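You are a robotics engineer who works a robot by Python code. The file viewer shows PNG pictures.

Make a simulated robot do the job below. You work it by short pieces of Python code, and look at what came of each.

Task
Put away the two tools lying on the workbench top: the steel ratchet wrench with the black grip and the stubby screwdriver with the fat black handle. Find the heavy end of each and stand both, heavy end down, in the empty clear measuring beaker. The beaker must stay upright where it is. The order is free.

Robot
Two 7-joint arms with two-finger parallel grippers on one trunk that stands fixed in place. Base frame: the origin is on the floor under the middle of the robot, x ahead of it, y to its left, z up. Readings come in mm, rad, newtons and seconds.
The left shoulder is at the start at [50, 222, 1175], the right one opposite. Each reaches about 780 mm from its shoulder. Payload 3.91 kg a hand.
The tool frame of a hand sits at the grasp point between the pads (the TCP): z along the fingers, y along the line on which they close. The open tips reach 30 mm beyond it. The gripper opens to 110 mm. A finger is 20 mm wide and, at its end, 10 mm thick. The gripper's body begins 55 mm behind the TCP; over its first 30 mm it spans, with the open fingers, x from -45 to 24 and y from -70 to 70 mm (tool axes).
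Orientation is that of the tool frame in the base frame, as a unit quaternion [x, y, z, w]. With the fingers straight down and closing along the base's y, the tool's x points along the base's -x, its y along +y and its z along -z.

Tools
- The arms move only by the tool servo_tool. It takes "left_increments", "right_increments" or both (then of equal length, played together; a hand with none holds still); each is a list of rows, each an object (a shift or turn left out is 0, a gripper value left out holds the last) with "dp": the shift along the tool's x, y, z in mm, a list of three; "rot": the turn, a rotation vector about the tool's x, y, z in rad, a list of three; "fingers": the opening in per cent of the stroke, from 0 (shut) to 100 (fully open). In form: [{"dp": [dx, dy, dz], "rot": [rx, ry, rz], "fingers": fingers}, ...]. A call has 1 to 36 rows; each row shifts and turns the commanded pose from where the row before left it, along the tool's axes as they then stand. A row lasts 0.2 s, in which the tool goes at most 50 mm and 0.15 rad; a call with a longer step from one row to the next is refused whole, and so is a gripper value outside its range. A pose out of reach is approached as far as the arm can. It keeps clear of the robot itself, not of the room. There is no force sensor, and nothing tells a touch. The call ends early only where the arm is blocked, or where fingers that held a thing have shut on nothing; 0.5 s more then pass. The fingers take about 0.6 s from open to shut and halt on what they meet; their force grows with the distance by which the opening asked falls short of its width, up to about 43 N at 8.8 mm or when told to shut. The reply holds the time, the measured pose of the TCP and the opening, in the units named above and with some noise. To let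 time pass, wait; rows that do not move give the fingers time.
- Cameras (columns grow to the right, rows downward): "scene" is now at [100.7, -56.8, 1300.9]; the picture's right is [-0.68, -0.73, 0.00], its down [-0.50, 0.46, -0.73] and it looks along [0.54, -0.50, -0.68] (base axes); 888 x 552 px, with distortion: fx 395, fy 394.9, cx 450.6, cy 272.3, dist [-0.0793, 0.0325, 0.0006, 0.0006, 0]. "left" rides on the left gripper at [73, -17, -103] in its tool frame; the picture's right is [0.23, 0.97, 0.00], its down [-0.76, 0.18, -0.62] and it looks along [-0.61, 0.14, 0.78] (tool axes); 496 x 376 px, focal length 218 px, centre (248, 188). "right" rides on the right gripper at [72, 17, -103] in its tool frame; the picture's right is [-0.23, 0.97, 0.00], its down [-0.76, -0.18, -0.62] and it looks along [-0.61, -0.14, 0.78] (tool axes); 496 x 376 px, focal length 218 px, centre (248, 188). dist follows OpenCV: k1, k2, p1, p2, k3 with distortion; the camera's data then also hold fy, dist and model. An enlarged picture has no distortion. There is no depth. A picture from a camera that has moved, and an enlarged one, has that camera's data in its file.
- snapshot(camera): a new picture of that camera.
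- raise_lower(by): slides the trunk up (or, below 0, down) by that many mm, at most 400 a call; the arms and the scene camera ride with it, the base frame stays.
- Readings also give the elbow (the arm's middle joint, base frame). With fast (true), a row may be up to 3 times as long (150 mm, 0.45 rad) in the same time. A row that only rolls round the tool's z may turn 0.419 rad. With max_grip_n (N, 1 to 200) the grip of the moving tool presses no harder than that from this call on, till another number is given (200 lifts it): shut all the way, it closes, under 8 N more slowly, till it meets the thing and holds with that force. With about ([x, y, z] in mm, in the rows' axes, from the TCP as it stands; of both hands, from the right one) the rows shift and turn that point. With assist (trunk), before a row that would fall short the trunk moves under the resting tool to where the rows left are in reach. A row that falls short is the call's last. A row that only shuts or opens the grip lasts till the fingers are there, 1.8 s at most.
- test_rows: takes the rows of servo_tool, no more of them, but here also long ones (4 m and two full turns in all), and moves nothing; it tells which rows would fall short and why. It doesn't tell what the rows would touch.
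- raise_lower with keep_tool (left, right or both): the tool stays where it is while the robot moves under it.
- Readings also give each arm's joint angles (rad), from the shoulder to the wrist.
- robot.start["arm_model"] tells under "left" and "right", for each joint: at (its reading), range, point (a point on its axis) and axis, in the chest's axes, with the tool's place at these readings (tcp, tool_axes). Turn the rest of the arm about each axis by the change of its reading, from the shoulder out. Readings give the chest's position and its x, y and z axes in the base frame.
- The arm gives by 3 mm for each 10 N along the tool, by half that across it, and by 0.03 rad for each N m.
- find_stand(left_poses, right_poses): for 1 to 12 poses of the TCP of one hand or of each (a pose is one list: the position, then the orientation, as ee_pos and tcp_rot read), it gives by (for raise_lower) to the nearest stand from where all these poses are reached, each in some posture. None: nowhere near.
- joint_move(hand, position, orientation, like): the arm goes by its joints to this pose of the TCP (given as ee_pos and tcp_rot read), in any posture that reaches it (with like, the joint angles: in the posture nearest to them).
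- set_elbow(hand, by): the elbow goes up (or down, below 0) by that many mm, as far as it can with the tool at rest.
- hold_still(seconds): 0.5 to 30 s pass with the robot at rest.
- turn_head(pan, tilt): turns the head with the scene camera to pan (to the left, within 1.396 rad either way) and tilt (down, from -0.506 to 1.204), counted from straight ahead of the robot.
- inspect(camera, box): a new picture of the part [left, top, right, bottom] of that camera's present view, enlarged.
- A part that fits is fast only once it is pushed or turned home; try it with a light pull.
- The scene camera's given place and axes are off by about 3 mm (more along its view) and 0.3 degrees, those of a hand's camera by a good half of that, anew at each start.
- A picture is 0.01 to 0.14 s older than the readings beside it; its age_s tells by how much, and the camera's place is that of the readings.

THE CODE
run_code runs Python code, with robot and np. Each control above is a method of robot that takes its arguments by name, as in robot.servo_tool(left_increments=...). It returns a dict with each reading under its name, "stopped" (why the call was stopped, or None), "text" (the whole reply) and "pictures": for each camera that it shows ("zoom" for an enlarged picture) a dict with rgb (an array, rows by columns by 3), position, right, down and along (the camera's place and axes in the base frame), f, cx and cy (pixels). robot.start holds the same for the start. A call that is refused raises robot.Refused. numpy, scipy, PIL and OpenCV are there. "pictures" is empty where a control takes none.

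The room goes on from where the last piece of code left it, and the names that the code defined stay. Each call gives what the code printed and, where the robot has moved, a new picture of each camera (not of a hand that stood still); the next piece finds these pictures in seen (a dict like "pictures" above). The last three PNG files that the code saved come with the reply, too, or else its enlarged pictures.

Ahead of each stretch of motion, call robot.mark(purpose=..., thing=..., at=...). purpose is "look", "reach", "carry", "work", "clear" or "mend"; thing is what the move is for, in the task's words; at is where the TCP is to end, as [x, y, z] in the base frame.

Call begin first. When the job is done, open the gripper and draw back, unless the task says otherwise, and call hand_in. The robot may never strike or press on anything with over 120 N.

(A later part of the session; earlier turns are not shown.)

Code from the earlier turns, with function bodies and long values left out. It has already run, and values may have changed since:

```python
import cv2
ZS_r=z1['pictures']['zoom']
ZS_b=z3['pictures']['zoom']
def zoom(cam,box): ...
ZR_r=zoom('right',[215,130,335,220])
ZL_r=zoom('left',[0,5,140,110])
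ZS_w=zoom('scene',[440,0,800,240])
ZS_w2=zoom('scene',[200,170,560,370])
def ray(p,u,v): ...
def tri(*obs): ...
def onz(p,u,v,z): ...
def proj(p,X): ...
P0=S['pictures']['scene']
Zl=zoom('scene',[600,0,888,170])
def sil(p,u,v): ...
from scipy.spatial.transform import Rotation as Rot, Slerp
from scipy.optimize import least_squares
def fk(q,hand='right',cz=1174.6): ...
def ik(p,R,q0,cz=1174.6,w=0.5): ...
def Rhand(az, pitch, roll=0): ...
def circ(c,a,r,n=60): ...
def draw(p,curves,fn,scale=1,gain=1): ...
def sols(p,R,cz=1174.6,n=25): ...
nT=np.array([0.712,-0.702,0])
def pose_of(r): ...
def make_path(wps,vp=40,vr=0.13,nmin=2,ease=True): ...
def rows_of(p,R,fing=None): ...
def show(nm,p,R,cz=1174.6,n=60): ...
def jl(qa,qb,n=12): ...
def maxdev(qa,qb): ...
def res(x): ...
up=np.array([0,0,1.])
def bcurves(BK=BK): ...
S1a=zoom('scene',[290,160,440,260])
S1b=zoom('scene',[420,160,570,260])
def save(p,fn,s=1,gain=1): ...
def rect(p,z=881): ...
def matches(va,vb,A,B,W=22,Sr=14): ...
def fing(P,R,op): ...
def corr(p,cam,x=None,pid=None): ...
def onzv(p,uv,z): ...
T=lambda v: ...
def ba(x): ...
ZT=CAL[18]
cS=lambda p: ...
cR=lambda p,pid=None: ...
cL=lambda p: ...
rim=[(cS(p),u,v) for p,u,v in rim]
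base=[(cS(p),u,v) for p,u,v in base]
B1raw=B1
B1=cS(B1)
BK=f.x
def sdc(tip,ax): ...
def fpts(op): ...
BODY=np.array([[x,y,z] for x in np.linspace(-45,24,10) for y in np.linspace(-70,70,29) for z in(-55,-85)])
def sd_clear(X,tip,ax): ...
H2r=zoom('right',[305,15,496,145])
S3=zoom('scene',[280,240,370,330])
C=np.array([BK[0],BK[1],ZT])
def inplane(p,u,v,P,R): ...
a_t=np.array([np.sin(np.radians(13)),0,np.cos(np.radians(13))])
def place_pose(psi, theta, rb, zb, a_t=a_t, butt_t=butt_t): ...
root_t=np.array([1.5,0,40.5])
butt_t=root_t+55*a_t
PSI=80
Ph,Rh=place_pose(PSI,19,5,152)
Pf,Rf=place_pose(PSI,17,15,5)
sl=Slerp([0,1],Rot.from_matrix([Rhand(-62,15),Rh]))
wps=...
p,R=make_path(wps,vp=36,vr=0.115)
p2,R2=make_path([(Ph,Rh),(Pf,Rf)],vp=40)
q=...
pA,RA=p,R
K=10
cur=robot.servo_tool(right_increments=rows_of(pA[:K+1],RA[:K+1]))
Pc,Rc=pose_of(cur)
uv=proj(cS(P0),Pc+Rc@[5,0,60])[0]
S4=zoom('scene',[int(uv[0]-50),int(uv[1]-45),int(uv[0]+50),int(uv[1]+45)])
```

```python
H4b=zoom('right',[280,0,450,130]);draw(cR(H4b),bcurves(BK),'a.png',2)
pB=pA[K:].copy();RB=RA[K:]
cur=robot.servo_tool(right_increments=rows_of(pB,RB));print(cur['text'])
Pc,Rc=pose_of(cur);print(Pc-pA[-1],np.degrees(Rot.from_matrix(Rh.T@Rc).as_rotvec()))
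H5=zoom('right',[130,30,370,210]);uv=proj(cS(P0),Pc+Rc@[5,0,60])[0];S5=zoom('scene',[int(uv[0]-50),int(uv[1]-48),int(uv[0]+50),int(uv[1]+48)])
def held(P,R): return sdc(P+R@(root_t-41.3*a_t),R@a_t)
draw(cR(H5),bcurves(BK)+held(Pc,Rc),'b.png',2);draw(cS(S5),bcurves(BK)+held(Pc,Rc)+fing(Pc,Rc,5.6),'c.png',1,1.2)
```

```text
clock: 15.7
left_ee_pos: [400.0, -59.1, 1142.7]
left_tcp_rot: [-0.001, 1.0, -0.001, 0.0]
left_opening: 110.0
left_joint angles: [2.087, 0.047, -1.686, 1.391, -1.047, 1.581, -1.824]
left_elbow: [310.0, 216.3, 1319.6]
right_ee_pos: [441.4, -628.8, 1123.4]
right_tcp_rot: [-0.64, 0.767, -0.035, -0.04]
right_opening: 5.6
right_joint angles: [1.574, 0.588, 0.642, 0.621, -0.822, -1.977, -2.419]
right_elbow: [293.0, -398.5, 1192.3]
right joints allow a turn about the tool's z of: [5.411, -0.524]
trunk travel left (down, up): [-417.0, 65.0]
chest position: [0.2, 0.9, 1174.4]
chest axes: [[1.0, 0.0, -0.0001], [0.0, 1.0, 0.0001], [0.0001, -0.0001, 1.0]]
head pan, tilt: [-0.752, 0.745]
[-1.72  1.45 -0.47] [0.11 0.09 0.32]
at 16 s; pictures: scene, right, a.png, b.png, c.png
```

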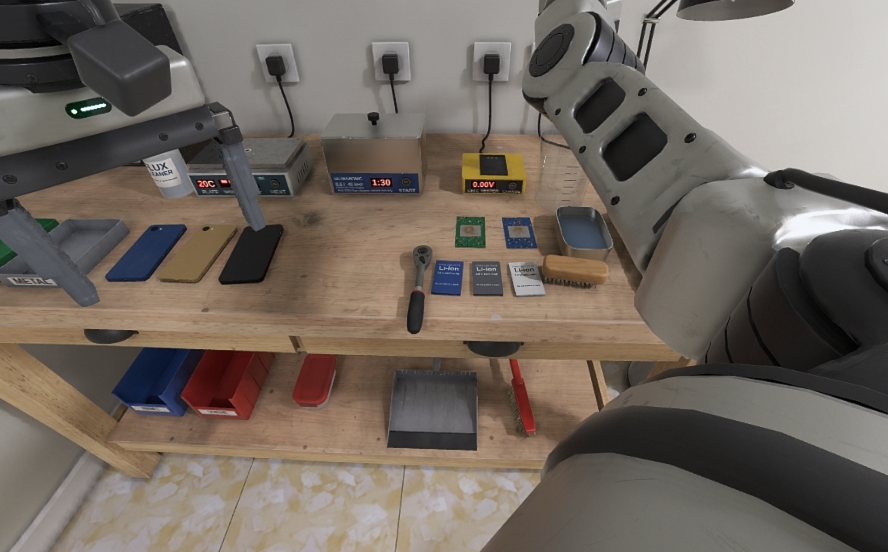

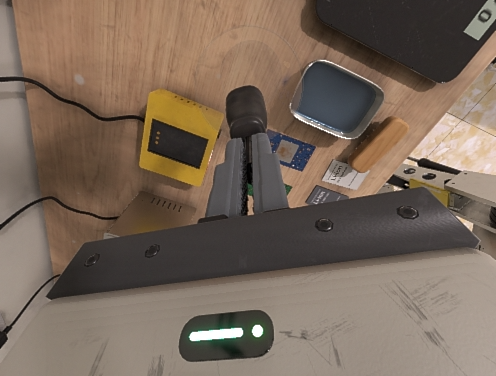

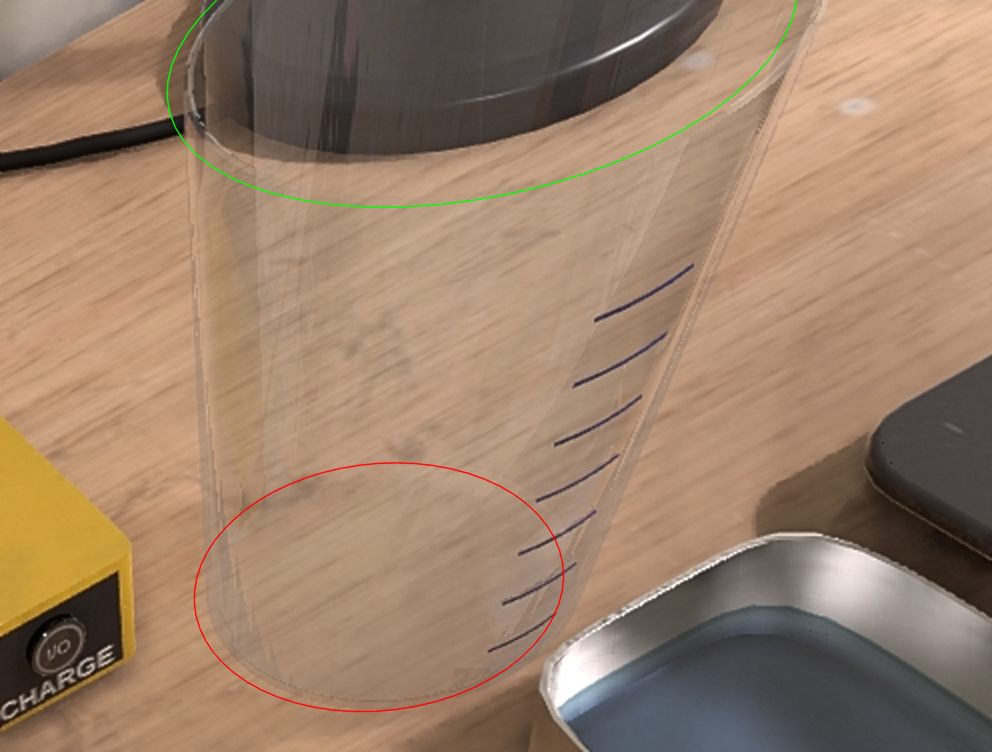

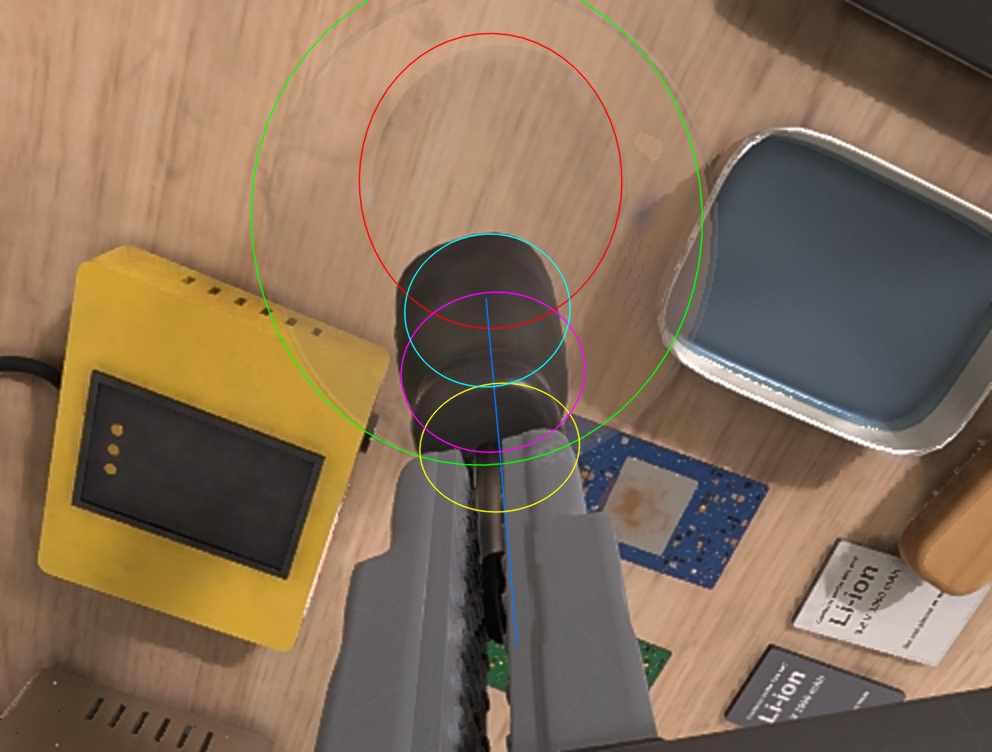

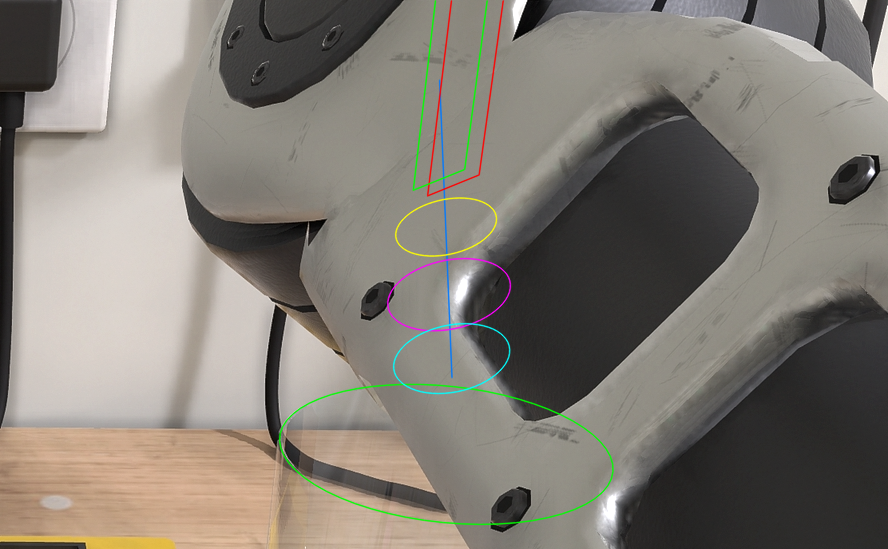

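```python
H5b=zoom('right',[140,0,370,175])
def enh(p,fn,s=2,k=5,curves=()):
    im=p['rgb'].astype(np.float32);g=cv2.GaussianBlur(im,(0,0),0.8);q=dict(p);q['rgb']=np.clip(128+k*(g-cv2.GaussianBlur(g,(0,0),14)),0,255);draw(q,list(curves),fn,s)
REF=[(cS(v),'scene','x') for v in (S1a,S1b,ZS_b,ZS_w,ZS_w2,B1raw,S4)]
REFR=[rect(v[0],ZT) for v in REF]
def refine(p):
    p=cR(p);v=(p,'right','y');A=rect(p,ZT);Ms=[]
    for vr,Br in zip(REF,REFR): Ms+=matches(v,vr,A,Br)
    if len(Ms)<4: print('few',len(Ms));return p
    ua=np.array([proj(p,np.r_[onz(p,a[1],a[2],881)[:2],ZT])[0] for a,b in Ms]);Xb=np.array([onz(b[0][0],b[1],b[2],881) for a,b in Ms])
    d0=(onzv(p,ua,ZT)-Xb)[:,:2];print(len(Ms),'offset',np.median(d0,0),d0.std(0))
    def mk(c): x=np.zeros(37);x[6:12]=c;return corr(p,'right',x)
    f=least_squares(lambda c:np.r_[c/[1,1,1,.25,.25,.25],((onzv(mk(c),ua,ZT)-Xb)[:,:2]).ravel()/1.5],np.zeros(6),loss='soft_l1');print(f.x,np.median(np.abs(f.fun[6:]))*1.5)
    return mk(f.x)
H4c=refine(H4b);H5c=refine(H5b)
enh(H5c,'a.png');enh(H5c,'b.png',curves=bcurves(BK));enh(H4c,'c.png',k=3,curves=bcurves(BK))
for a,b in [((421,260),(595,321)),((494,260),(693,265)),((377,460),(502,604)),((440,461),(576,563))]:
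    X,e=tri((B1,*a),(H4c,b[0]/2,b[1]/2));print(X,e,np.linalg.norm(X[:2]-BK[:2]),tri((B1,*a),(cR(H4b),b[0]/2,b[1]/2)))
```

```text
57 offset [-0.8  -1.69] [0.63 0.53]
[-1.45  1.61 -0.07  0.07 -0.01  0.03] 0.3454408462595211
15 offset [ 0.65 -1.96] [0.61 0.57]
[ 0.29  0.33  0.18 -0.17  0.13 -0.  ] 0.39102779528505494
[ 407.29 -609.78  982.24] [0.01 0.01] 57.22269116800323 (array([ 406.62, -609.02,  983.35]), array([0.58, 0.58]))
[ 393.11 -624.47  982.21] [0.1 0.1] 56.16692439824182 (array([ 392.54, -623.75,  983.25]), array([0.46, 0.46]))
[ 409.28 -613.13  914.26] [0.05 0.05] 53.331714758028866 (array([ 408.63, -612.77,  915.35]), array([0.77, 0.77]))
[ 395.75 -626.27  914.42] [0.1 0.1] 52.98141633122841 (array([ 395.15, -625.89,  915.49]), array([0.8, 0.8]))
at 16 s; pictures: a.png, b.png, c.png
```

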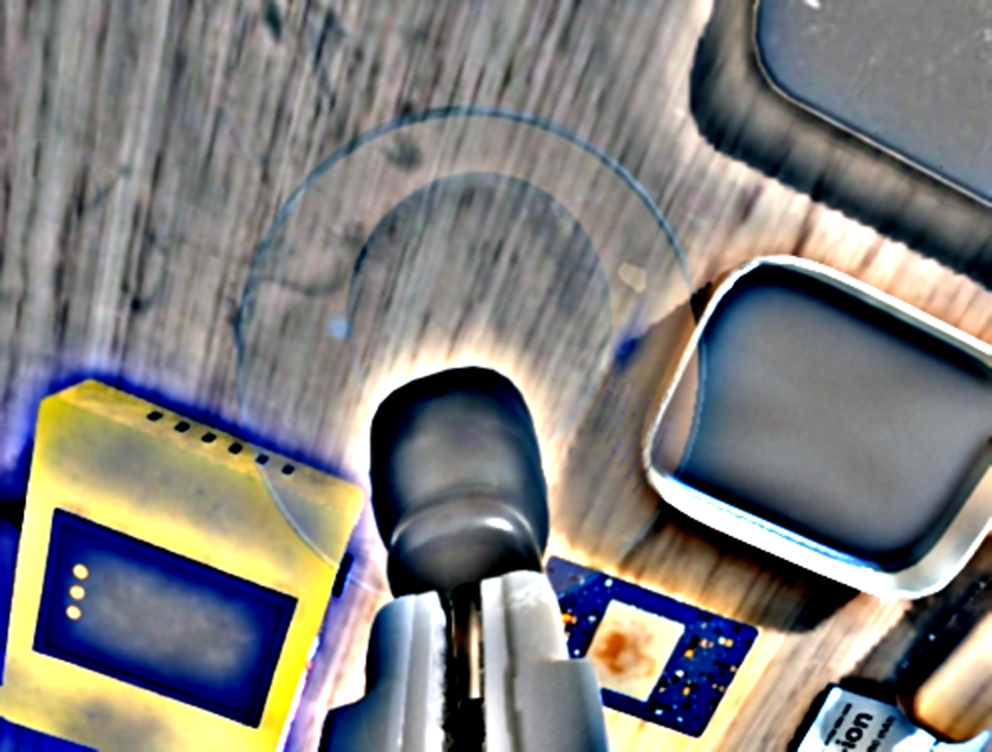

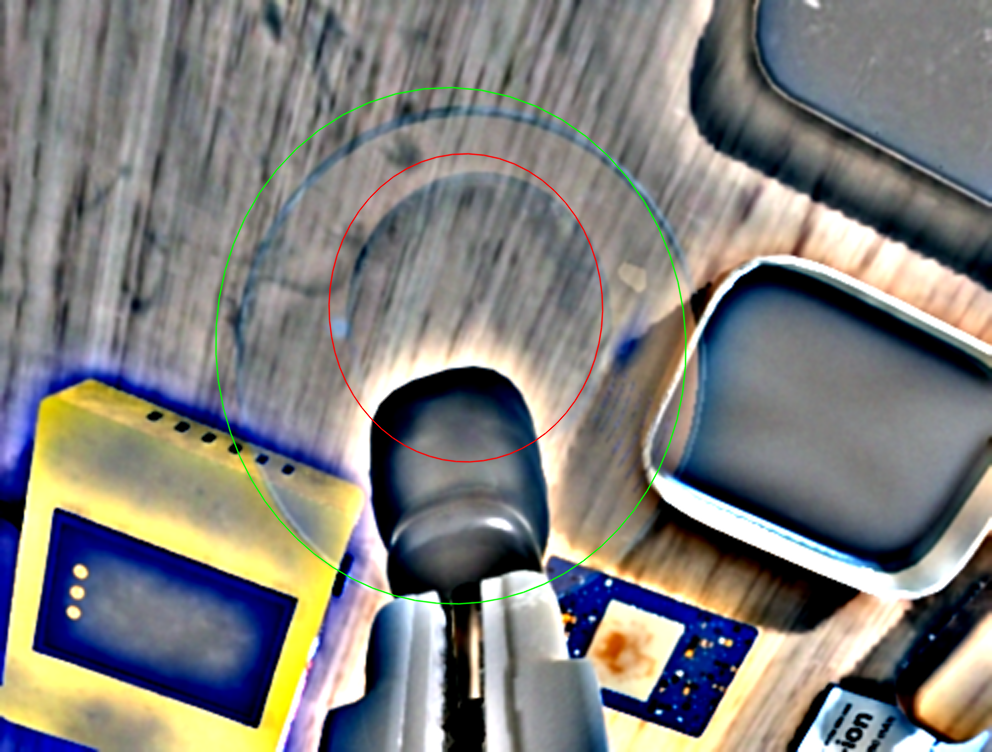

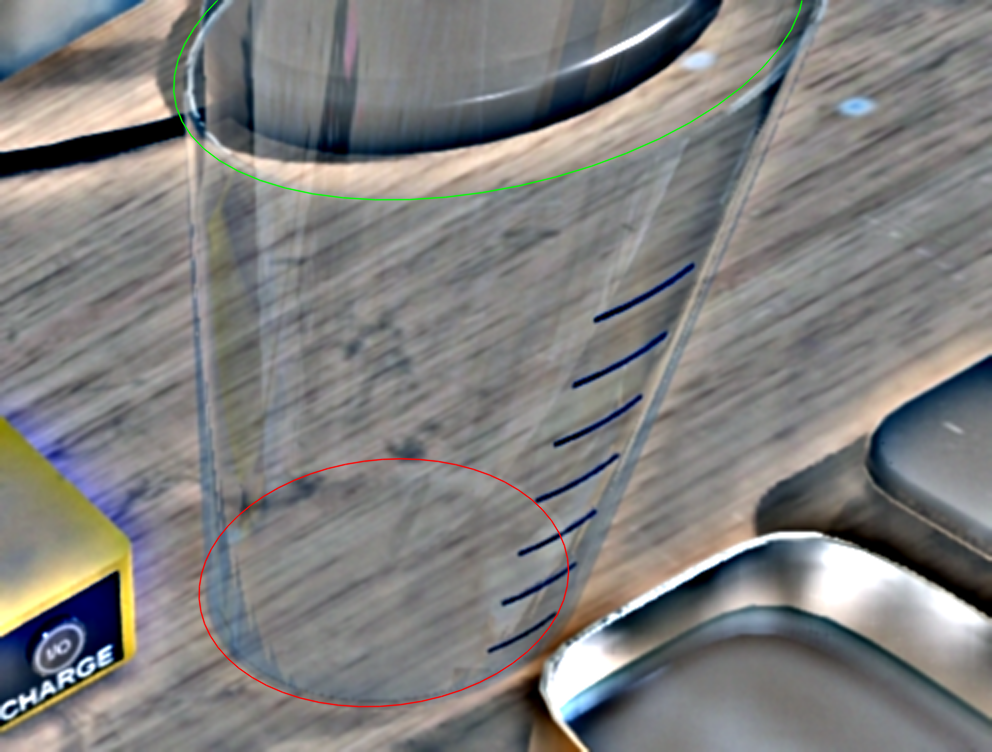

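```python
h=lambda p,L:[(p,u/2,v/2) for u,v in L]
rimA=rim+h(H5c,[(470,106),(345,148),(270,228),(238,320),(268,485),(590,143),(676,237),(640,543)])+h(H4c,[(187,85),(822,8),(760,95),(225,155)])
silA=[(B1,508,490),(B1,570,300),(B1,241,280),(B1,228,410)]+h(H4c,[(189,170),(195,350),(203,530),(590,580),(680,365),(765,165)])
baseA=base+h(H4c,[(380,702),(280,683),(222,640),(490,678)])
flo=h(H5c,[(480,172),(390,210),(352,290),(570,213),(612,320)])
def res2(x):
    cx,cy,rb,rt,hh,rf=x;o=[]
    for p,u,v in rimA:o.append(np.linalg.norm(onz(p,u,v,ZT+hh)[:2]-[cx,cy])-rt)
    for p,u,v in baseA:o.append(0.5*(np.linalg.norm(onz(p,u,v,ZT)[:2]-[cx,cy])-rf))
    for p,u,v in silA:
        o.append(min(np.linalg.norm(onz(p,u,v,ZT+z)[:2]-[cx,cy])-(rb+(rt-rb)*z/hh) for z in np.linspace(0,hh,200)))
    return o
f=least_squares(res2,[435,-653,46,51,130,44]);print(f.x,f.fun)
BK=f.x[:5];C=np.array([BK[0],BK[1],ZT])
for z in (2,5,8): print(z,np.array([np.linalg.norm(onz(p,u,v,ZT+z)[:2]-BK[:2]) for p,u,v in flo]))
enh(H4c,'a.png',k=3,curves=bcurves(BK));enh(H5c,'b.png',curves=bcurves(BK))
q=dict(H4c);q['rgb']=H4c['rgb'][230:376,85:310];enh(q,'c.png',4,6)
```

```text
[ 435.24 -652.94   45.71   51.54  129.45   41.52] [-0.06  0.51 -0.87 -0.13  0.57 -0.39 -1.56 -0.18  0.41  0.08  0.39  0.41
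 -0.66  0.13  0.22  0.34 -0.52 -0.27  0.91 -0.03  1.62  0.52 -0.27 -0.74
 -1.13 -0.54  0.97 -0.42 -0.37 -0.14  0.09 -0.32 -0.26  0.01 -0.14  0.41
  0.56  0.85]
2 [44.16 44.33 43.39 44.07 44.59]
5 [44.1  44.17 43.07 43.96 44.27]
8 [44.04 44.   42.75 43.85 43.96]
at 16 s; pictures: a.png, b.png, c.png
```

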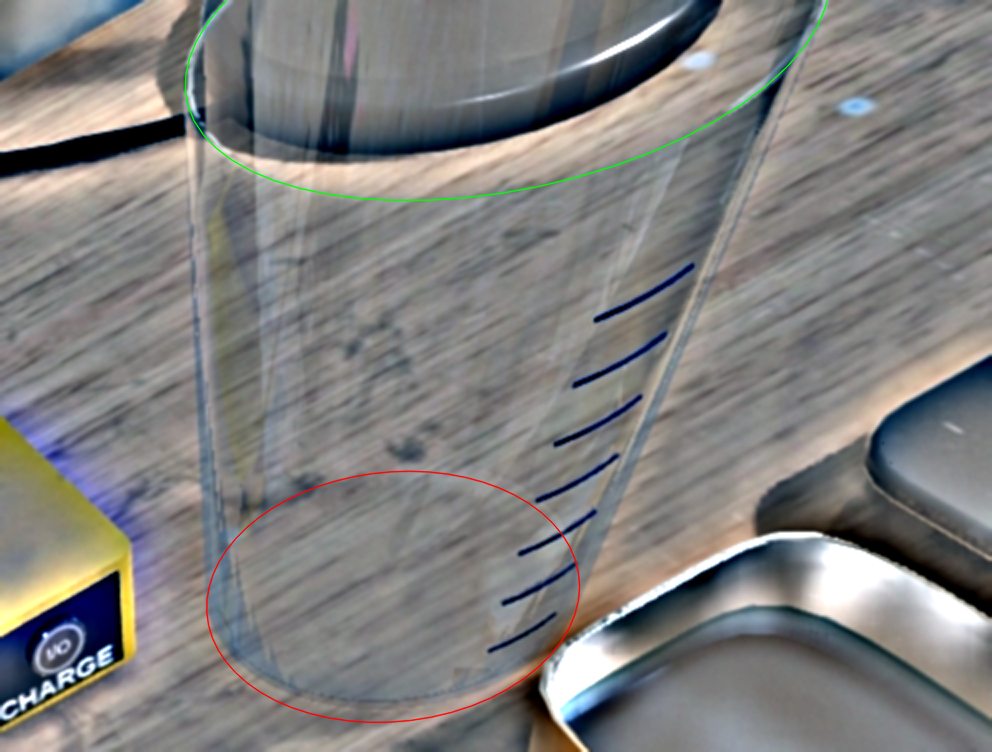

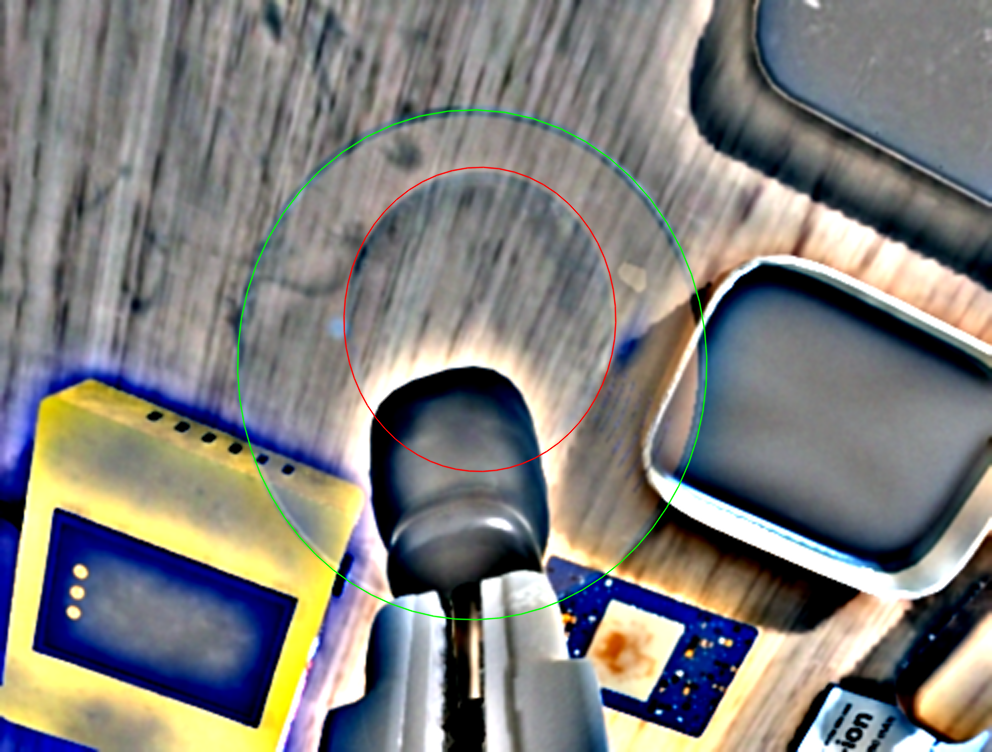

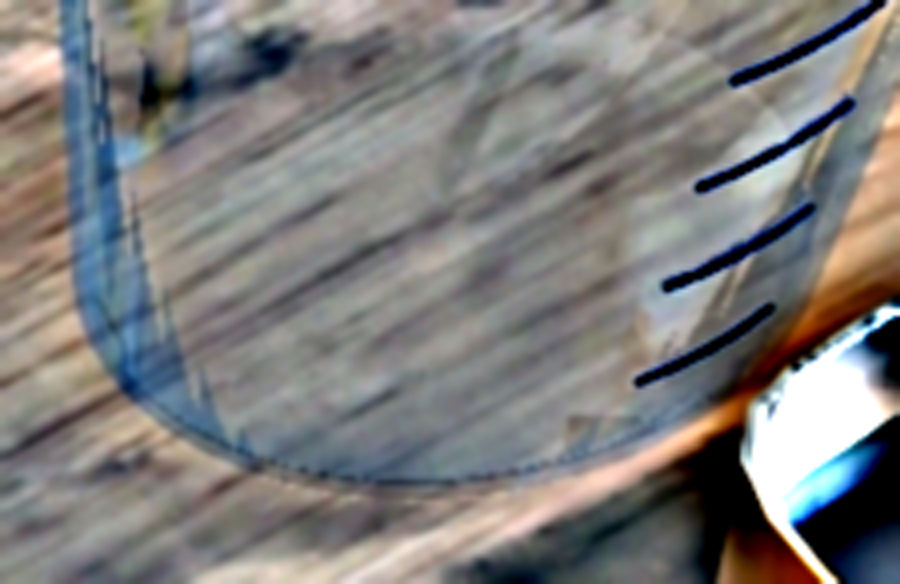

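```python
C=np.array([435.5,-653.6,ZT])
def wall_clear(X):
    X=X[X[:,2]<ZT+131]
    if not len(X): return None
    return round(float(np.min(44+6*(X[:,2]-ZT)/129.5-np.linalg.norm(X[:,:2]-C[:2],axis=1))),1)
Pf,Rf=place_pose(PSI,17,11,5)
Pm,Rm=place_pose(PSI,17.5,3,75)
p,R=make_path([(Pc,Rc),(Pm,Rm),(Pf,Rf)],vp=17)
print([wall_clear(a+b.apply(fpts(5.6))) for a,b in zip(p,R)],wall_clear(Pf+fpts(13)@Rf.T),Pf)
rows=rows_of(p,R);t=robot.test_rows(right_increments=rows)['text'];print(t);assert 'every row' in t
robot.mark(purpose='carry',thing='stubby screwdriver',at=[float(x) for x in Pf])
cur=robot.servo_tool(right_increments=rows);print(cur['text'])
Pc,Rc=pose_of(cur);print(Pc-Pf,np.degrees(Rot.from_matrix(Rf.T@Rc).as_rotvec()),wall_clear(Pc+fpts(13)@Rc.T))
H6=zoom('right',[130,10,370,210]);draw(cR(H6),bcurves(BK)+held(Pc,Rc),'a.png',2)
S6=zoom('scene',[515,110,625,220]);draw(cS(S6),bcurves(BK)+held(Pc,Rc),'b.png',1)
```

```text
[None, None, None, None, None, None, 15.2, 10.4, 7.2, 4.7, 3.4] 1.8 [ 440.86 -623.2   977.62]
every row is in reach
clock: 18.0
left_ee_pos: [400.0, -59.3, 1142.7]
left_tcp_rot: [-0.001, 1.0, 0.0, 0.0]
left_opening: 110.0
left_joint angles: [2.087, 0.047, -1.686, 1.389, -1.047, 1.583, -1.824]
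left_elbow: [310.0, 216.3, 1319.6]
right_ee_pos: [442.0, -624.2, 978.9]
right_tcp_rot: [-0.645, 0.763, -0.022, -0.03]
right_opening: 5.6
right_joint angles: [1.189, 0.496, 0.862, 0.82, -0.723, -1.838, -2.449]
right_elbow: [289.8, -376.7, 1093.6]
right joints allow a turn about the tool's z of: [5.585, -0.698]
trunk travel left (down, up): [-417.0, 65.0]
chest position: [0.2, 0.8, 1174.3]
chest axes: [[1.0, 0.0, -0.0001], [0.0, 1.0, 0.0003], [0.0001, -0.0003, 1.0]]
head pan, tilt: [-0.752, 0.745]
[ 1.14 -1.    1.28] [-0.26  0.26 -0.43] 1.7
at 18 s; pictures: scene, right, a.png, b.png
```

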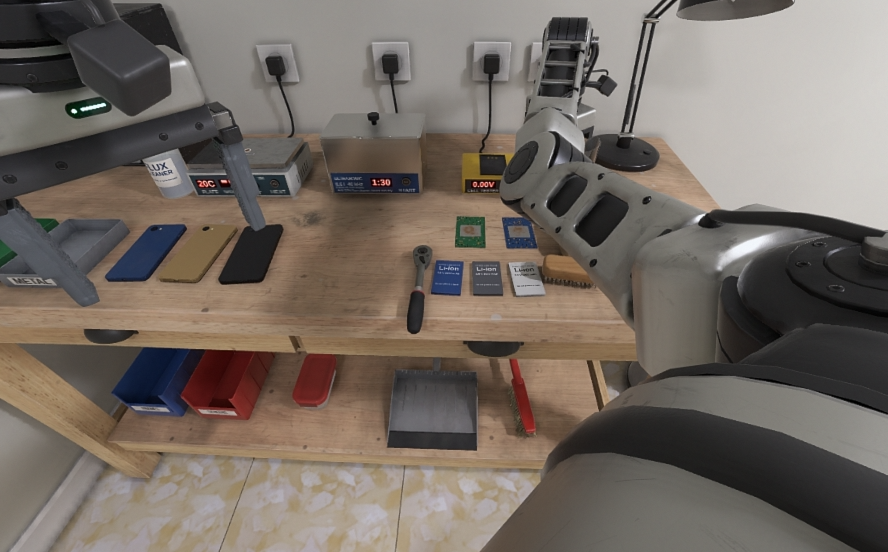

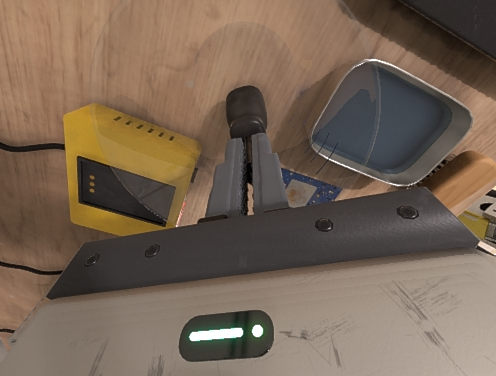

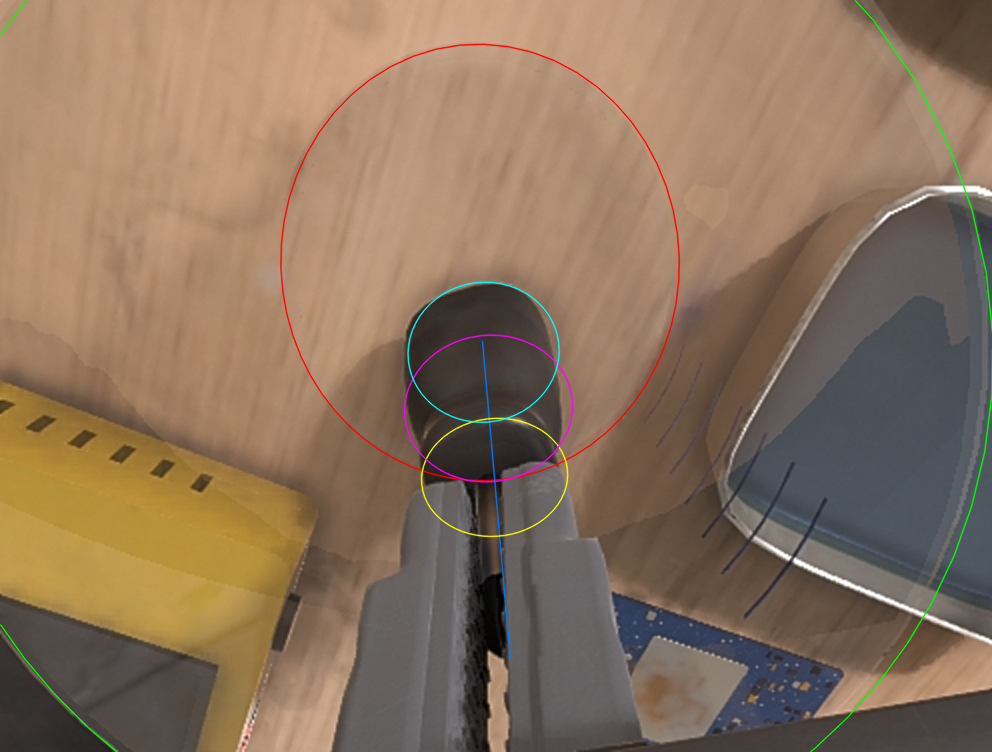

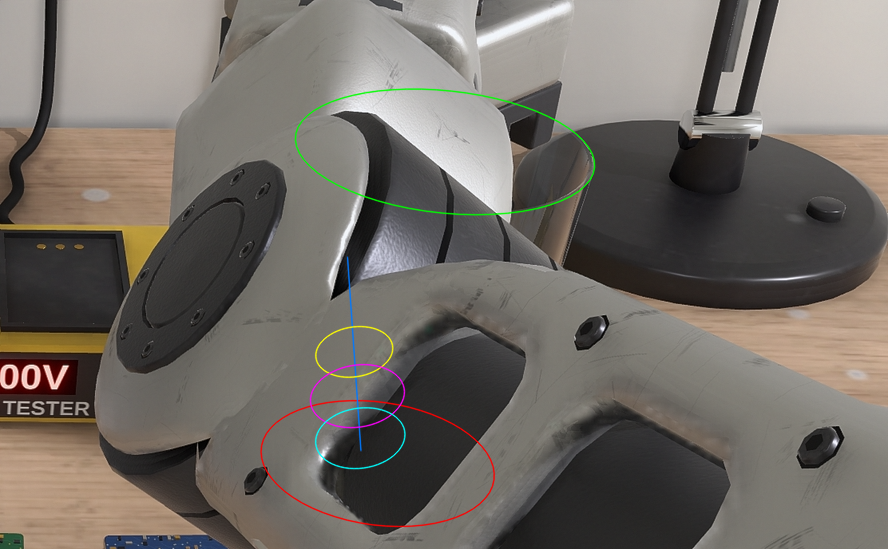

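```python
cur=robot.servo_tool(right_increments=[{'dp':[float(x) for x in Rc.T@[0,0,-2.0]]}]);print(cur['right_ee_pos'])
robot.mark(purpose='clear',thing='stubby screwdriver',at=[438.,-630.,1065.])
cur=robot.servo_tool(right_increments=[{'fingers':12}]);print(cur['text'])
Pc,Rc=pose_of(cur)
H7=zoom('right',[160,50,340,220]);draw(cR(H7),bcurves(BK)+held(Pc,Rc),'a.png',2,1.3)
```

```text
[442.4, -622.7, 974.8]
clock: 19.1
left_ee_pos: [399.9, -59.1, 1142.7]
left_tcp_rot: [-0.001, 1.0, 0.0, 0.0]
left_opening: 110.0
left_joint angles: [2.087, 0.045, -1.686, 1.391, -1.047, 1.583, -1.824]
left_elbow: [310.0, 216.3, 1319.6]
right_ee_pos: [442.6, -622.2, 974.8]
right_tcp_rot: [-0.645, 0.763, -0.022, -0.025]
right_opening: 13.5
right_joint angles: [1.182, 0.494, 0.869, 0.824, -0.716, -1.834, -2.449]
right_elbow: [289.4, -377.8, 1089.3]
right joints allow a turn about the tool's z of: [5.585, -0.698]
trunk travel left (down, up): [-417.0, 65.0]
chest position: [0.2, 1.0, 1174.3]
chest axes: [[1.0, 0.0, -0.0001], [0.0, 1.0, 0.0], [0.0001, 0.0, 1.0]]
head pan, tilt: [-0.752, 0.745]
at 19 s; pictures: scene, right, a.png
```

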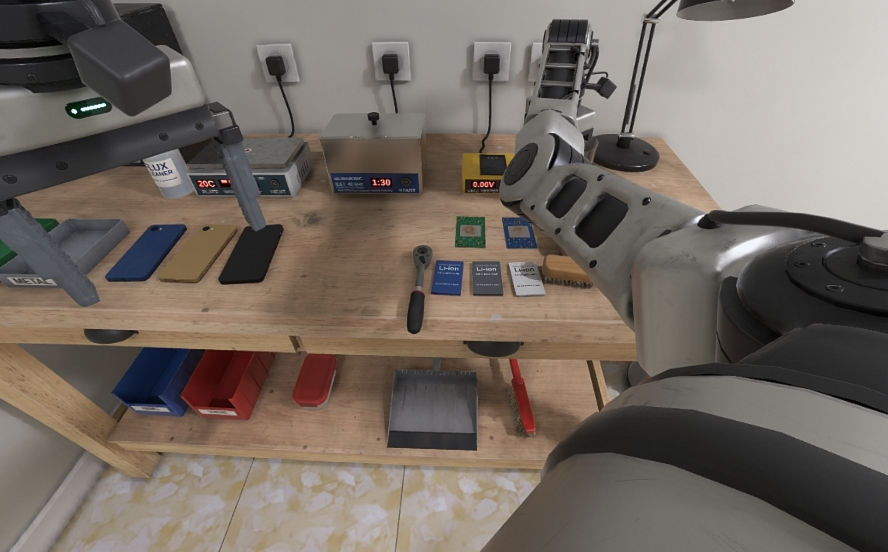

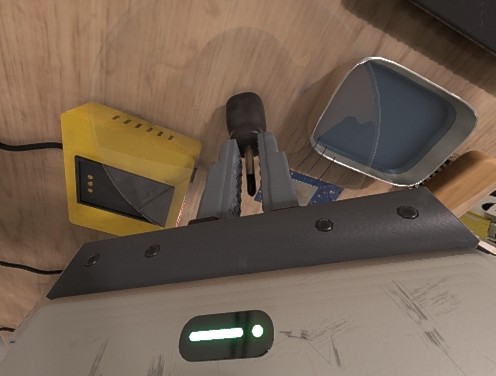

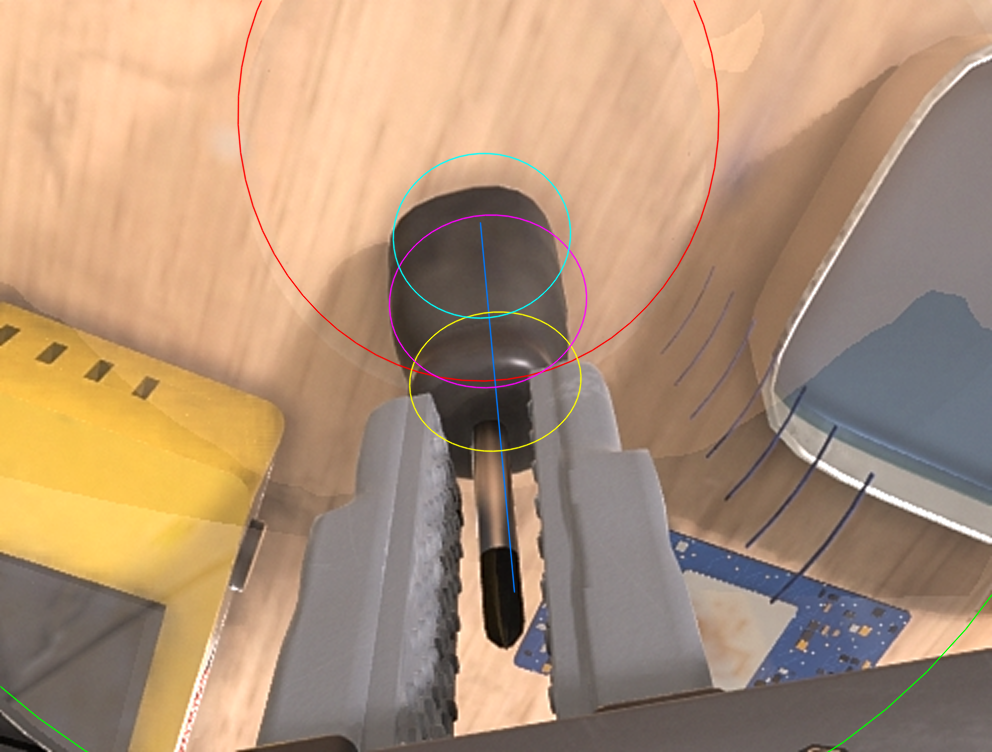

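```python
V=[cS(ZS_r),cR(ZR_r,'r0'),cL(ZL_r),refine(H2r)]
ring,e=tri((V[0],387,307),(V[1],281,164),(V[2],294,167),(V[3],270,188));print('ring',ring,e)
neck,e=tri((V[0],402,178),(V[1],212,251),(V[2],211,251),(V[3],135,150));print('neck',neck,e)
end,e=tri((V[0],366,481),(V[1],365,52),(V[2],401,60));print('end',end,e)
but,e=tri((V[0],408,93),(V[1],177,297),(V[2],152,297),(V[3],79,107));print('button',but,e)
ra=neck-end;ra/=np.linalg.norm(ra);print(np.degrees(np.arctan2(ra[1],ra[0])),np.degrees(np.arcsin(ra[2])),(ring-end)@ra,(neck-end)@ra,(but-end)@ra,end@nT)
print('head tip',(onz(V[0],410,73,902)-end)@ra,(onz(V[1],168,315,902)-end)@ra)
def rtc(end,ra,nrm):
    return [np.array([end,end+163*ra])]+[circ(end+s*ra,ra,r) for s,r in [(8,10),(25,11.5),(42,11.5),(63,10)]]+[circ(end+149*ra+6*nrm,nrm,14.5)]
nr=np.cross(np.cross(ra,up),ra);nr/=np.linalg.norm(nr)
draw(V[0],rtc(end,ra,nr),'a.png',1,1.3);draw(V[2],rtc(end,ra,nr),'b.png',2,1.3);draw(V[3],rtc(end,ra,nr),'c.png',2,1.3)
```

```text
8 offset [-0.89  5.37] [0.3  0.33]
[-0.1  -0.36 -0.13  0.08 -0.09  0.  ] 0.3010491392955146
ring [ 421.65 -290.48  892.19] [0.47 0.56 0.31 0.42]
neck [ 460.94 -329.7   894.74] [0.55 2.11 0.3  1.41]
end [ 376.88 -246.81  887.39] [0.82 0.73 0.3 ]
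button [ 481.75 -351.59  904.37] [0.46 0.56 0.18 0.17]
-44.59977235589639 3.5639935185620053 62.72219528677962 118.28090929453079 149.01361629799644 441.5971503834076
head tip 162.55654898082943 163.07884702972794
at 19 s; pictures: a.png, b.png, c.png
```

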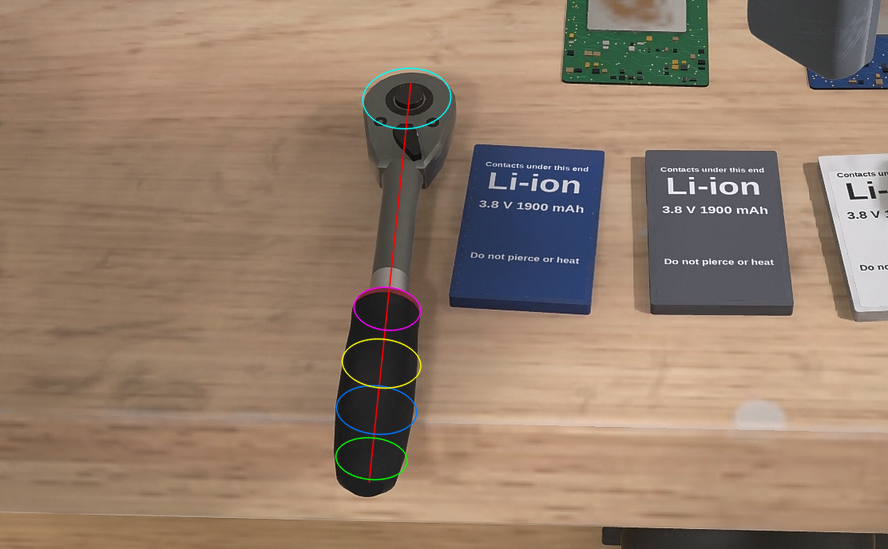

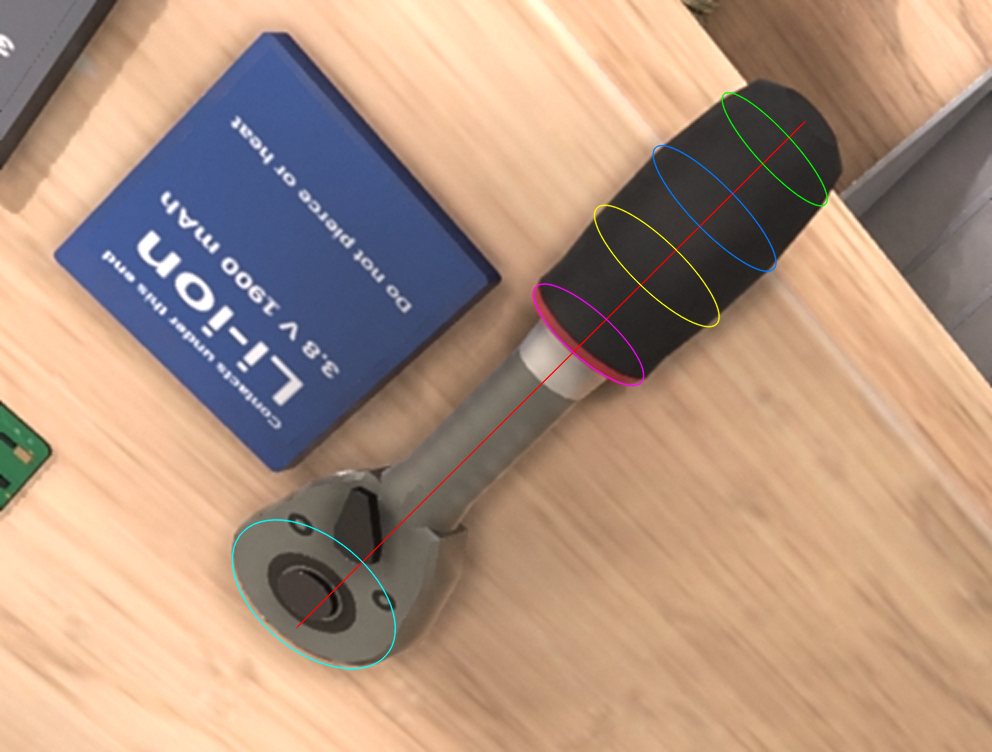

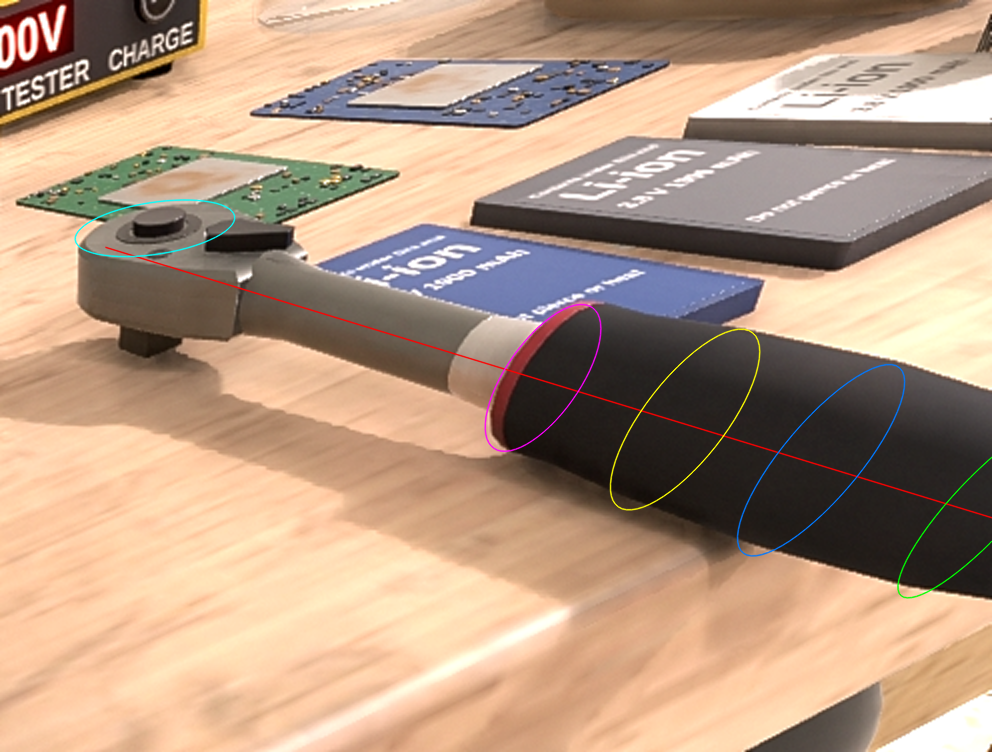

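```python
end=np.array([376.9,-246.8,888.8]);ra=Rhand(-44.7,-2.8)[:,2]
Rg=Rhand(-44.7,8);ft=end+44*ra;ft[2]=ZT+13.0;Pg=ft-30*Rg[:,2];print(Pg)
ra_t=Rg.T@ra;end_t=Rg.T@(end-Pg);head_t=end_t+163*ra_t;print(ra_t,end_t,head_t)
Pc,Rc=pose_of(cur)
dps=np.array([np.cos(np.radians(PSI)),np.sin(np.radians(PSI)),0])
Pout=Pc+[0,0,92]-dps*6
pO,RO=make_path([(Pc,Rc),(Pc+[0,0,40]-dps*3,Rc),(Pout,Rc)],vp=22)
Ppre=Pg-Rg[:,2]*40+[0,0,30]
sl=Slerp([0,1],Rot.from_matrix([Rc,Rg]))
pT,RT=make_path([(Pout,Rc),(np.array([440,-540,1072.]),sl(0.35).as_matrix()),(np.array([420,-380,1020.]),sl(0.8).as_matrix()),(Ppre,Rg)],vp=38,vr=0.12)
pG,RG=make_path([(Ppre,Rg),(Pg,Rg)],vp=15)
PS2=115
Ph2,Rh2=place_pose(PS2,36,-10,152,ra_t,head_t);Pf2,Rf2=place_pose(PS2,25,-26,8,ra_t,head_t);Pm2,Rm2=place_pose(PS2,27,-24,85,ra_t,head_t)
sl2=Slerp([0,1],Rot.from_matrix([Rg,Rh2]))
pC,RC_=make_path([(Pg,Rg),(Pg+[3,-8,55],Rg),(np.array([395,-400,1070.]),sl2(0.35).as_matrix()),(Ph2,Rh2)],vp=36,vr=0.11)
pD,RD=make_path([(Ph2,Rh2),(Pm2,Rm2),(Pf2,Rf2)],vp=30)
segs=[(pO,RO),(pT,RT),(pG,RG),(pC,RC_),(pD,RD)]
pp=np.concatenate([segs[0][0]]+[s[0][1:] for s in segs[1:]]);RR=Rot.concatenate([segs[0][1]]+[s[1][1:] for s in segs[1:]])
print(len(pp),robot.test_rows(right_increments=rows_of(pp[::2],RR[::2]))['text'])
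q=np.array(cur['right_joint angles'])
for i,(a,b) in enumerate(zip(pp,RR)):
    q,e=ik(a,b.as_matrix(),q,w=2)
    if i%2==0:print(i//2,a.round(0),q,round(e,1),fk(q)[2][3].round(0),fk(q)[2][5].round(0),(a+b.apply(BODY))[:,2].min().round(0),(a+b.apply(head_t)).round(0))
```

```text
[ 387.02 -256.82  897.37]
[0.19 0.   0.98] [-10.47   0.   -12.91] [ 20.08   0.   147.2 ]
48 right hand would fall short: row 19, 20, 21, 22, 23 (row 19: joint 6, 7 at its end (1 is at the shoulder); short by 67.0 mm and 0.227 rad; another posture of the arm reaches the last pose; with assist the robot looks for a place from which the rows are in reach)
0 [ 443. -622.  975.] [ 1.18  0.49  0.87  0.82 -0.72 -1.83 -2.45] 0.0 [ 291. -377. 1090.] [ 444. -610. 1164.] 1027.0 [ 438. -652.  829.]
1 [ 442. -625. 1009.] [ 1.26  0.52  0.83  0.8  -0.74 -1.88 -2.46] 0.0 [ 293. -382. 1110.] [ 444. -612. 1199.] 1061.0 [ 437. -654.  863.]
2 [ 442. -628. 1056.] [ 1.38  0.55  0.76  0.74 -0.77 -1.94 -2.45] 0.0 [ 294. -391. 1143.] [ 444. -615. 1246.] 1108.0 [ 437. -657.  911.]
3 [ 442. -622. 1068.] [ 1.36  0.52  0.75  0.83 -0.78 -1.96 -2.5 ] 0.0 [ 299. -382. 1137.] [ 441. -603. 1257.] 1117.0 [ 439. -657.  923.]
4 [ 441. -592. 1071.] [ 1.18  0.36  0.71  1.24 -0.75 -1.98 -2.65] 0.0 [ 309. -340. 1084.] [ 427. -542. 1254.] 1106.0 [ 451. -651.  935.]
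5 [ 440. -551. 1072.] [ 0.99  0.22  0.63  1.6  -0.72 -1.94 -2.76] 0.0 [ 300. -298. 1030.] [ 406. -467. 1239.] 1090.0 [ 468. -634.  952.]
6 [ 438. -504. 1067.] [ 0.78  0.08  0.53  1.91 -0.68 -1.83 -2.81] 0.0 [ 271. -257.  977.] [ 379. -392. 1209.] 1067.0 [ 485. -606.  970.]
7 [ 431. -449. 1049.] [ 0.51 -0.04  0.39  2.15 -0.68 -1.65 -2.78] 0.0 [ 212. -219.  924.] [ 348. -319. 1159.] 1033.0 [ 499. -562.  980.]
8 [ 422. -391. 1024.] [ 0.22 -0.11  0.18  2.29 -0.77 -1.42 -2.66] 0.0 [ 133. -192.  890.] [ 318. -253. 1103.] 998.0 [ 506. -506.  982.]
9 [ 405. -330.  996.] [-0.05 -0.15 -0.05  2.33 -0.99 -1.23 -2.46] 0.0 [  55. -177.  880.] [ 287. -192. 1051.] 964.0 [ 500. -442.  972.]
10 [ 377. -265.  956.] [-0.29 -0.13 -0.3   2.27 -1.33 -1.14 -2.15] 0.0 [ -17. -177.  887.] [ 248. -130.  993.] 921.0 [ 479. -372.  948.]
11 [ 359. -229.  933.] [-0.38 -0.1  -0.43  2.19 -1.52 -1.15 -1.97] 0.0 [ -42. -183.  894.] [225. -97. 959.] 896.0 [ 464. -333.  932.]
12 [ 369. -239.  920.] [-0.35 -0.08 -0.38  2.14 -1.49 -1.13 -1.93] 0.0 [ -35. -190.  891.] [ 236. -107.  946.] 883.0 [ 475. -344.  919.]
13 [ 384. -254.  901.] [-0.32 -0.06 -0.33  2.07 -1.45 -1.1  -1.89] 0.0 [ -25. -199.  887.] [ 250. -121.  928.] 865.0 [ 489. -358.  901.]
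14 [ 388. -257.  911.] [-0.3  -0.06 -0.32  2.1  -1.43 -1.09 -1.93] 0.0 [ -20. -199.  886.] [ 254. -125.  938.] 875.0 [ 493. -362.  911.]
15 [ 391. -272.  970.] [-0.24 -0.08 -0.29  2.27 -1.28 -1.14 -2.2 ] 0.0 [  -1. -193.  882.] [ 258. -139.  999.] 934.0 [ 496. -377.  967.]
16 [ 393. -326. 1024.] [-0.04 -0.07 -0.1   2.43 -0.94 -1.33 -2.57] 0.0 [  58. -200.  877.] [ 268. -193. 1075.] 994.0 [ 493. -434. 1003.]
17 [ 395. -395. 1067.] [ 0.31  0.    0.19  2.43 -0.64 -1.68 -2.88] 0.0 [ 158. -227.  897.] [ 286. -265. 1153.] 1049.0 [ 484. -504. 1018.]
18 [ 398. -457. 1103.] [ 0.62  0.19  0.36  2.25 -0.5  -2.01 -3.  ] 0.2 [ 234. -287.  949.] [ 311. -338. 1223.] 1100.0 [ 472. -560. 1025.]
19 [ 401. -521. 1133.] [ 0.83  0.32  0.47  1.9  -0.47 -2.01 -3.  ] 37.0 [ 268. -326. 1000.] [ 355. -422. 1258.] 1147.0 [ 457. -612. 1030.]
20 [ 405. -577. 1153.] [ 1.11  0.47  0.48  1.44 -0.51 -2.01 -3.  ] 48.1 [ 292. -366. 1074.] [ 395. -508. 1303.] 1181.0 [ 443. -654. 1032.]
21 [ 409. -598. 1147.] [ 1.19  0.53  0.48  1.26 -0.5  -2.01 -3.  ] 40.6 [ 291. -381. 1098.] [ 405. -542. 1308.] 1179.0 [ 442. -667. 1019.]
22 [ 420. -621. 1097.] [ 1.17  0.59  0.53  1.1  -0.43 -2.01 -3.  ] 19.2 [ 280. -396. 1097.] [ 412. -582. 1274.] 1137.0 [ 446. -675.  960.]
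23 [ 423. -627. 1040.] [ 1.    0.57  0.6   1.19 -0.35 -2.   -3.  ] 0.0 [ 265. -393. 1057.] [ 403. -584. 1224.] 1082.0 [ 447. -677.  902.]
at 19 s; pictures: scene
```

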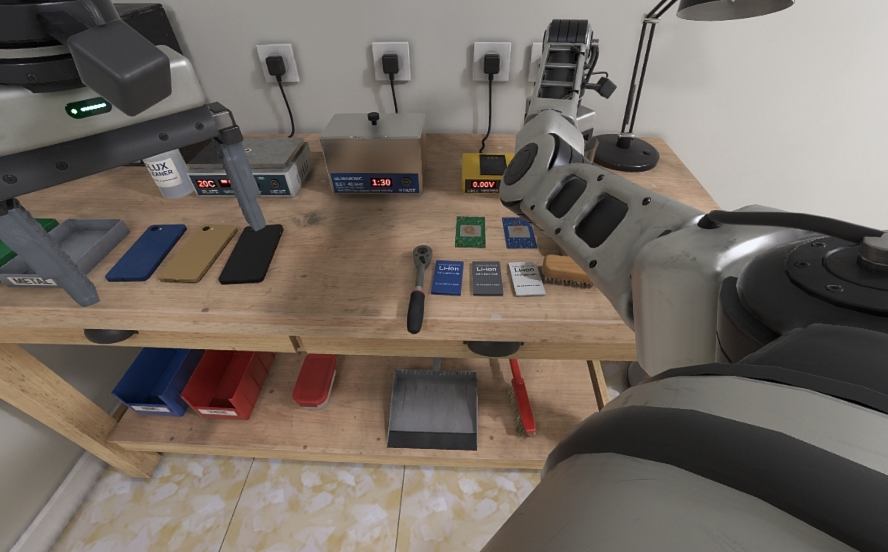

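```python
def cat(segs):
    return np.concatenate([segs[0][0]]+[s[0][1:] for s in segs[1:]]),Rot.concatenate([segs[0][1]]+[s[1][1:] for s in segs[1:]])
for PS2,th in [(100,46),(90,42),(90,48),(80,40)]:
    Ph2,Rh2=place_pose(PS2,th,-12,152,ra_t,head_t);Pf2,Rf2=place_pose(PS2,25,-26,8,ra_t,head_t);Pm2,Rm2=place_pose(PS2,(th+25)/2,-24,85,ra_t,head_t)
    pC,RC_=make_path([(Pg,Rg),(Pg+[3,-8,55],Rg),(np.array([420,-400,1050.]),Rhand(-68,22)),(Ph2,Rh2)],vp=36,vr=0.11)
    pD,RD=make_path([(Ph2,Rh2),(Pm2,Rm2),(Pf2,Rf2)],vp=30)
    pp,RR=cat([(pO,RO),(pT,RT),(pG,RG),(pC,RC_),(pD,RD)])
    print(PS2,th,len(pp),robot.test_rows(right_increments=rows_of(pp[::2],RR[::2]))['text'])
    q=np.array(cur['right_joint angles']);Q=[]
    for a,b in zip(pp,RR): q,e=ik(a,b.as_matrix(),q,w=2);Q.append(np.r_[q,e])
    Q=np.array(Q);print(Q[28:].min(0),Q[:,7].max())
```

```text
100 46 47 every row is in reach
[-0.3  -0.15 -0.32  1.13 -1.43 -1.94 -2.99  0.  ] 0.010400000837658286
90 42 48 every row is in reach
[-0.3  -0.14 -0.32  1.06 -1.43 -1.94 -2.83  0.  ] 0.010400000837658286
90 48 47 every row is in reach
[-0.3  -0.14 -0.32  1.06 -1.42 -1.9  -2.8   0.  ] 0.010400000837658286
80 40 49 every row is in reach
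[-0.3  -0.13 -0.32  0.98 -1.43 -1.94 -2.74  0.  ] 0.010400000837658286
at 19 s; pictures: scene
```

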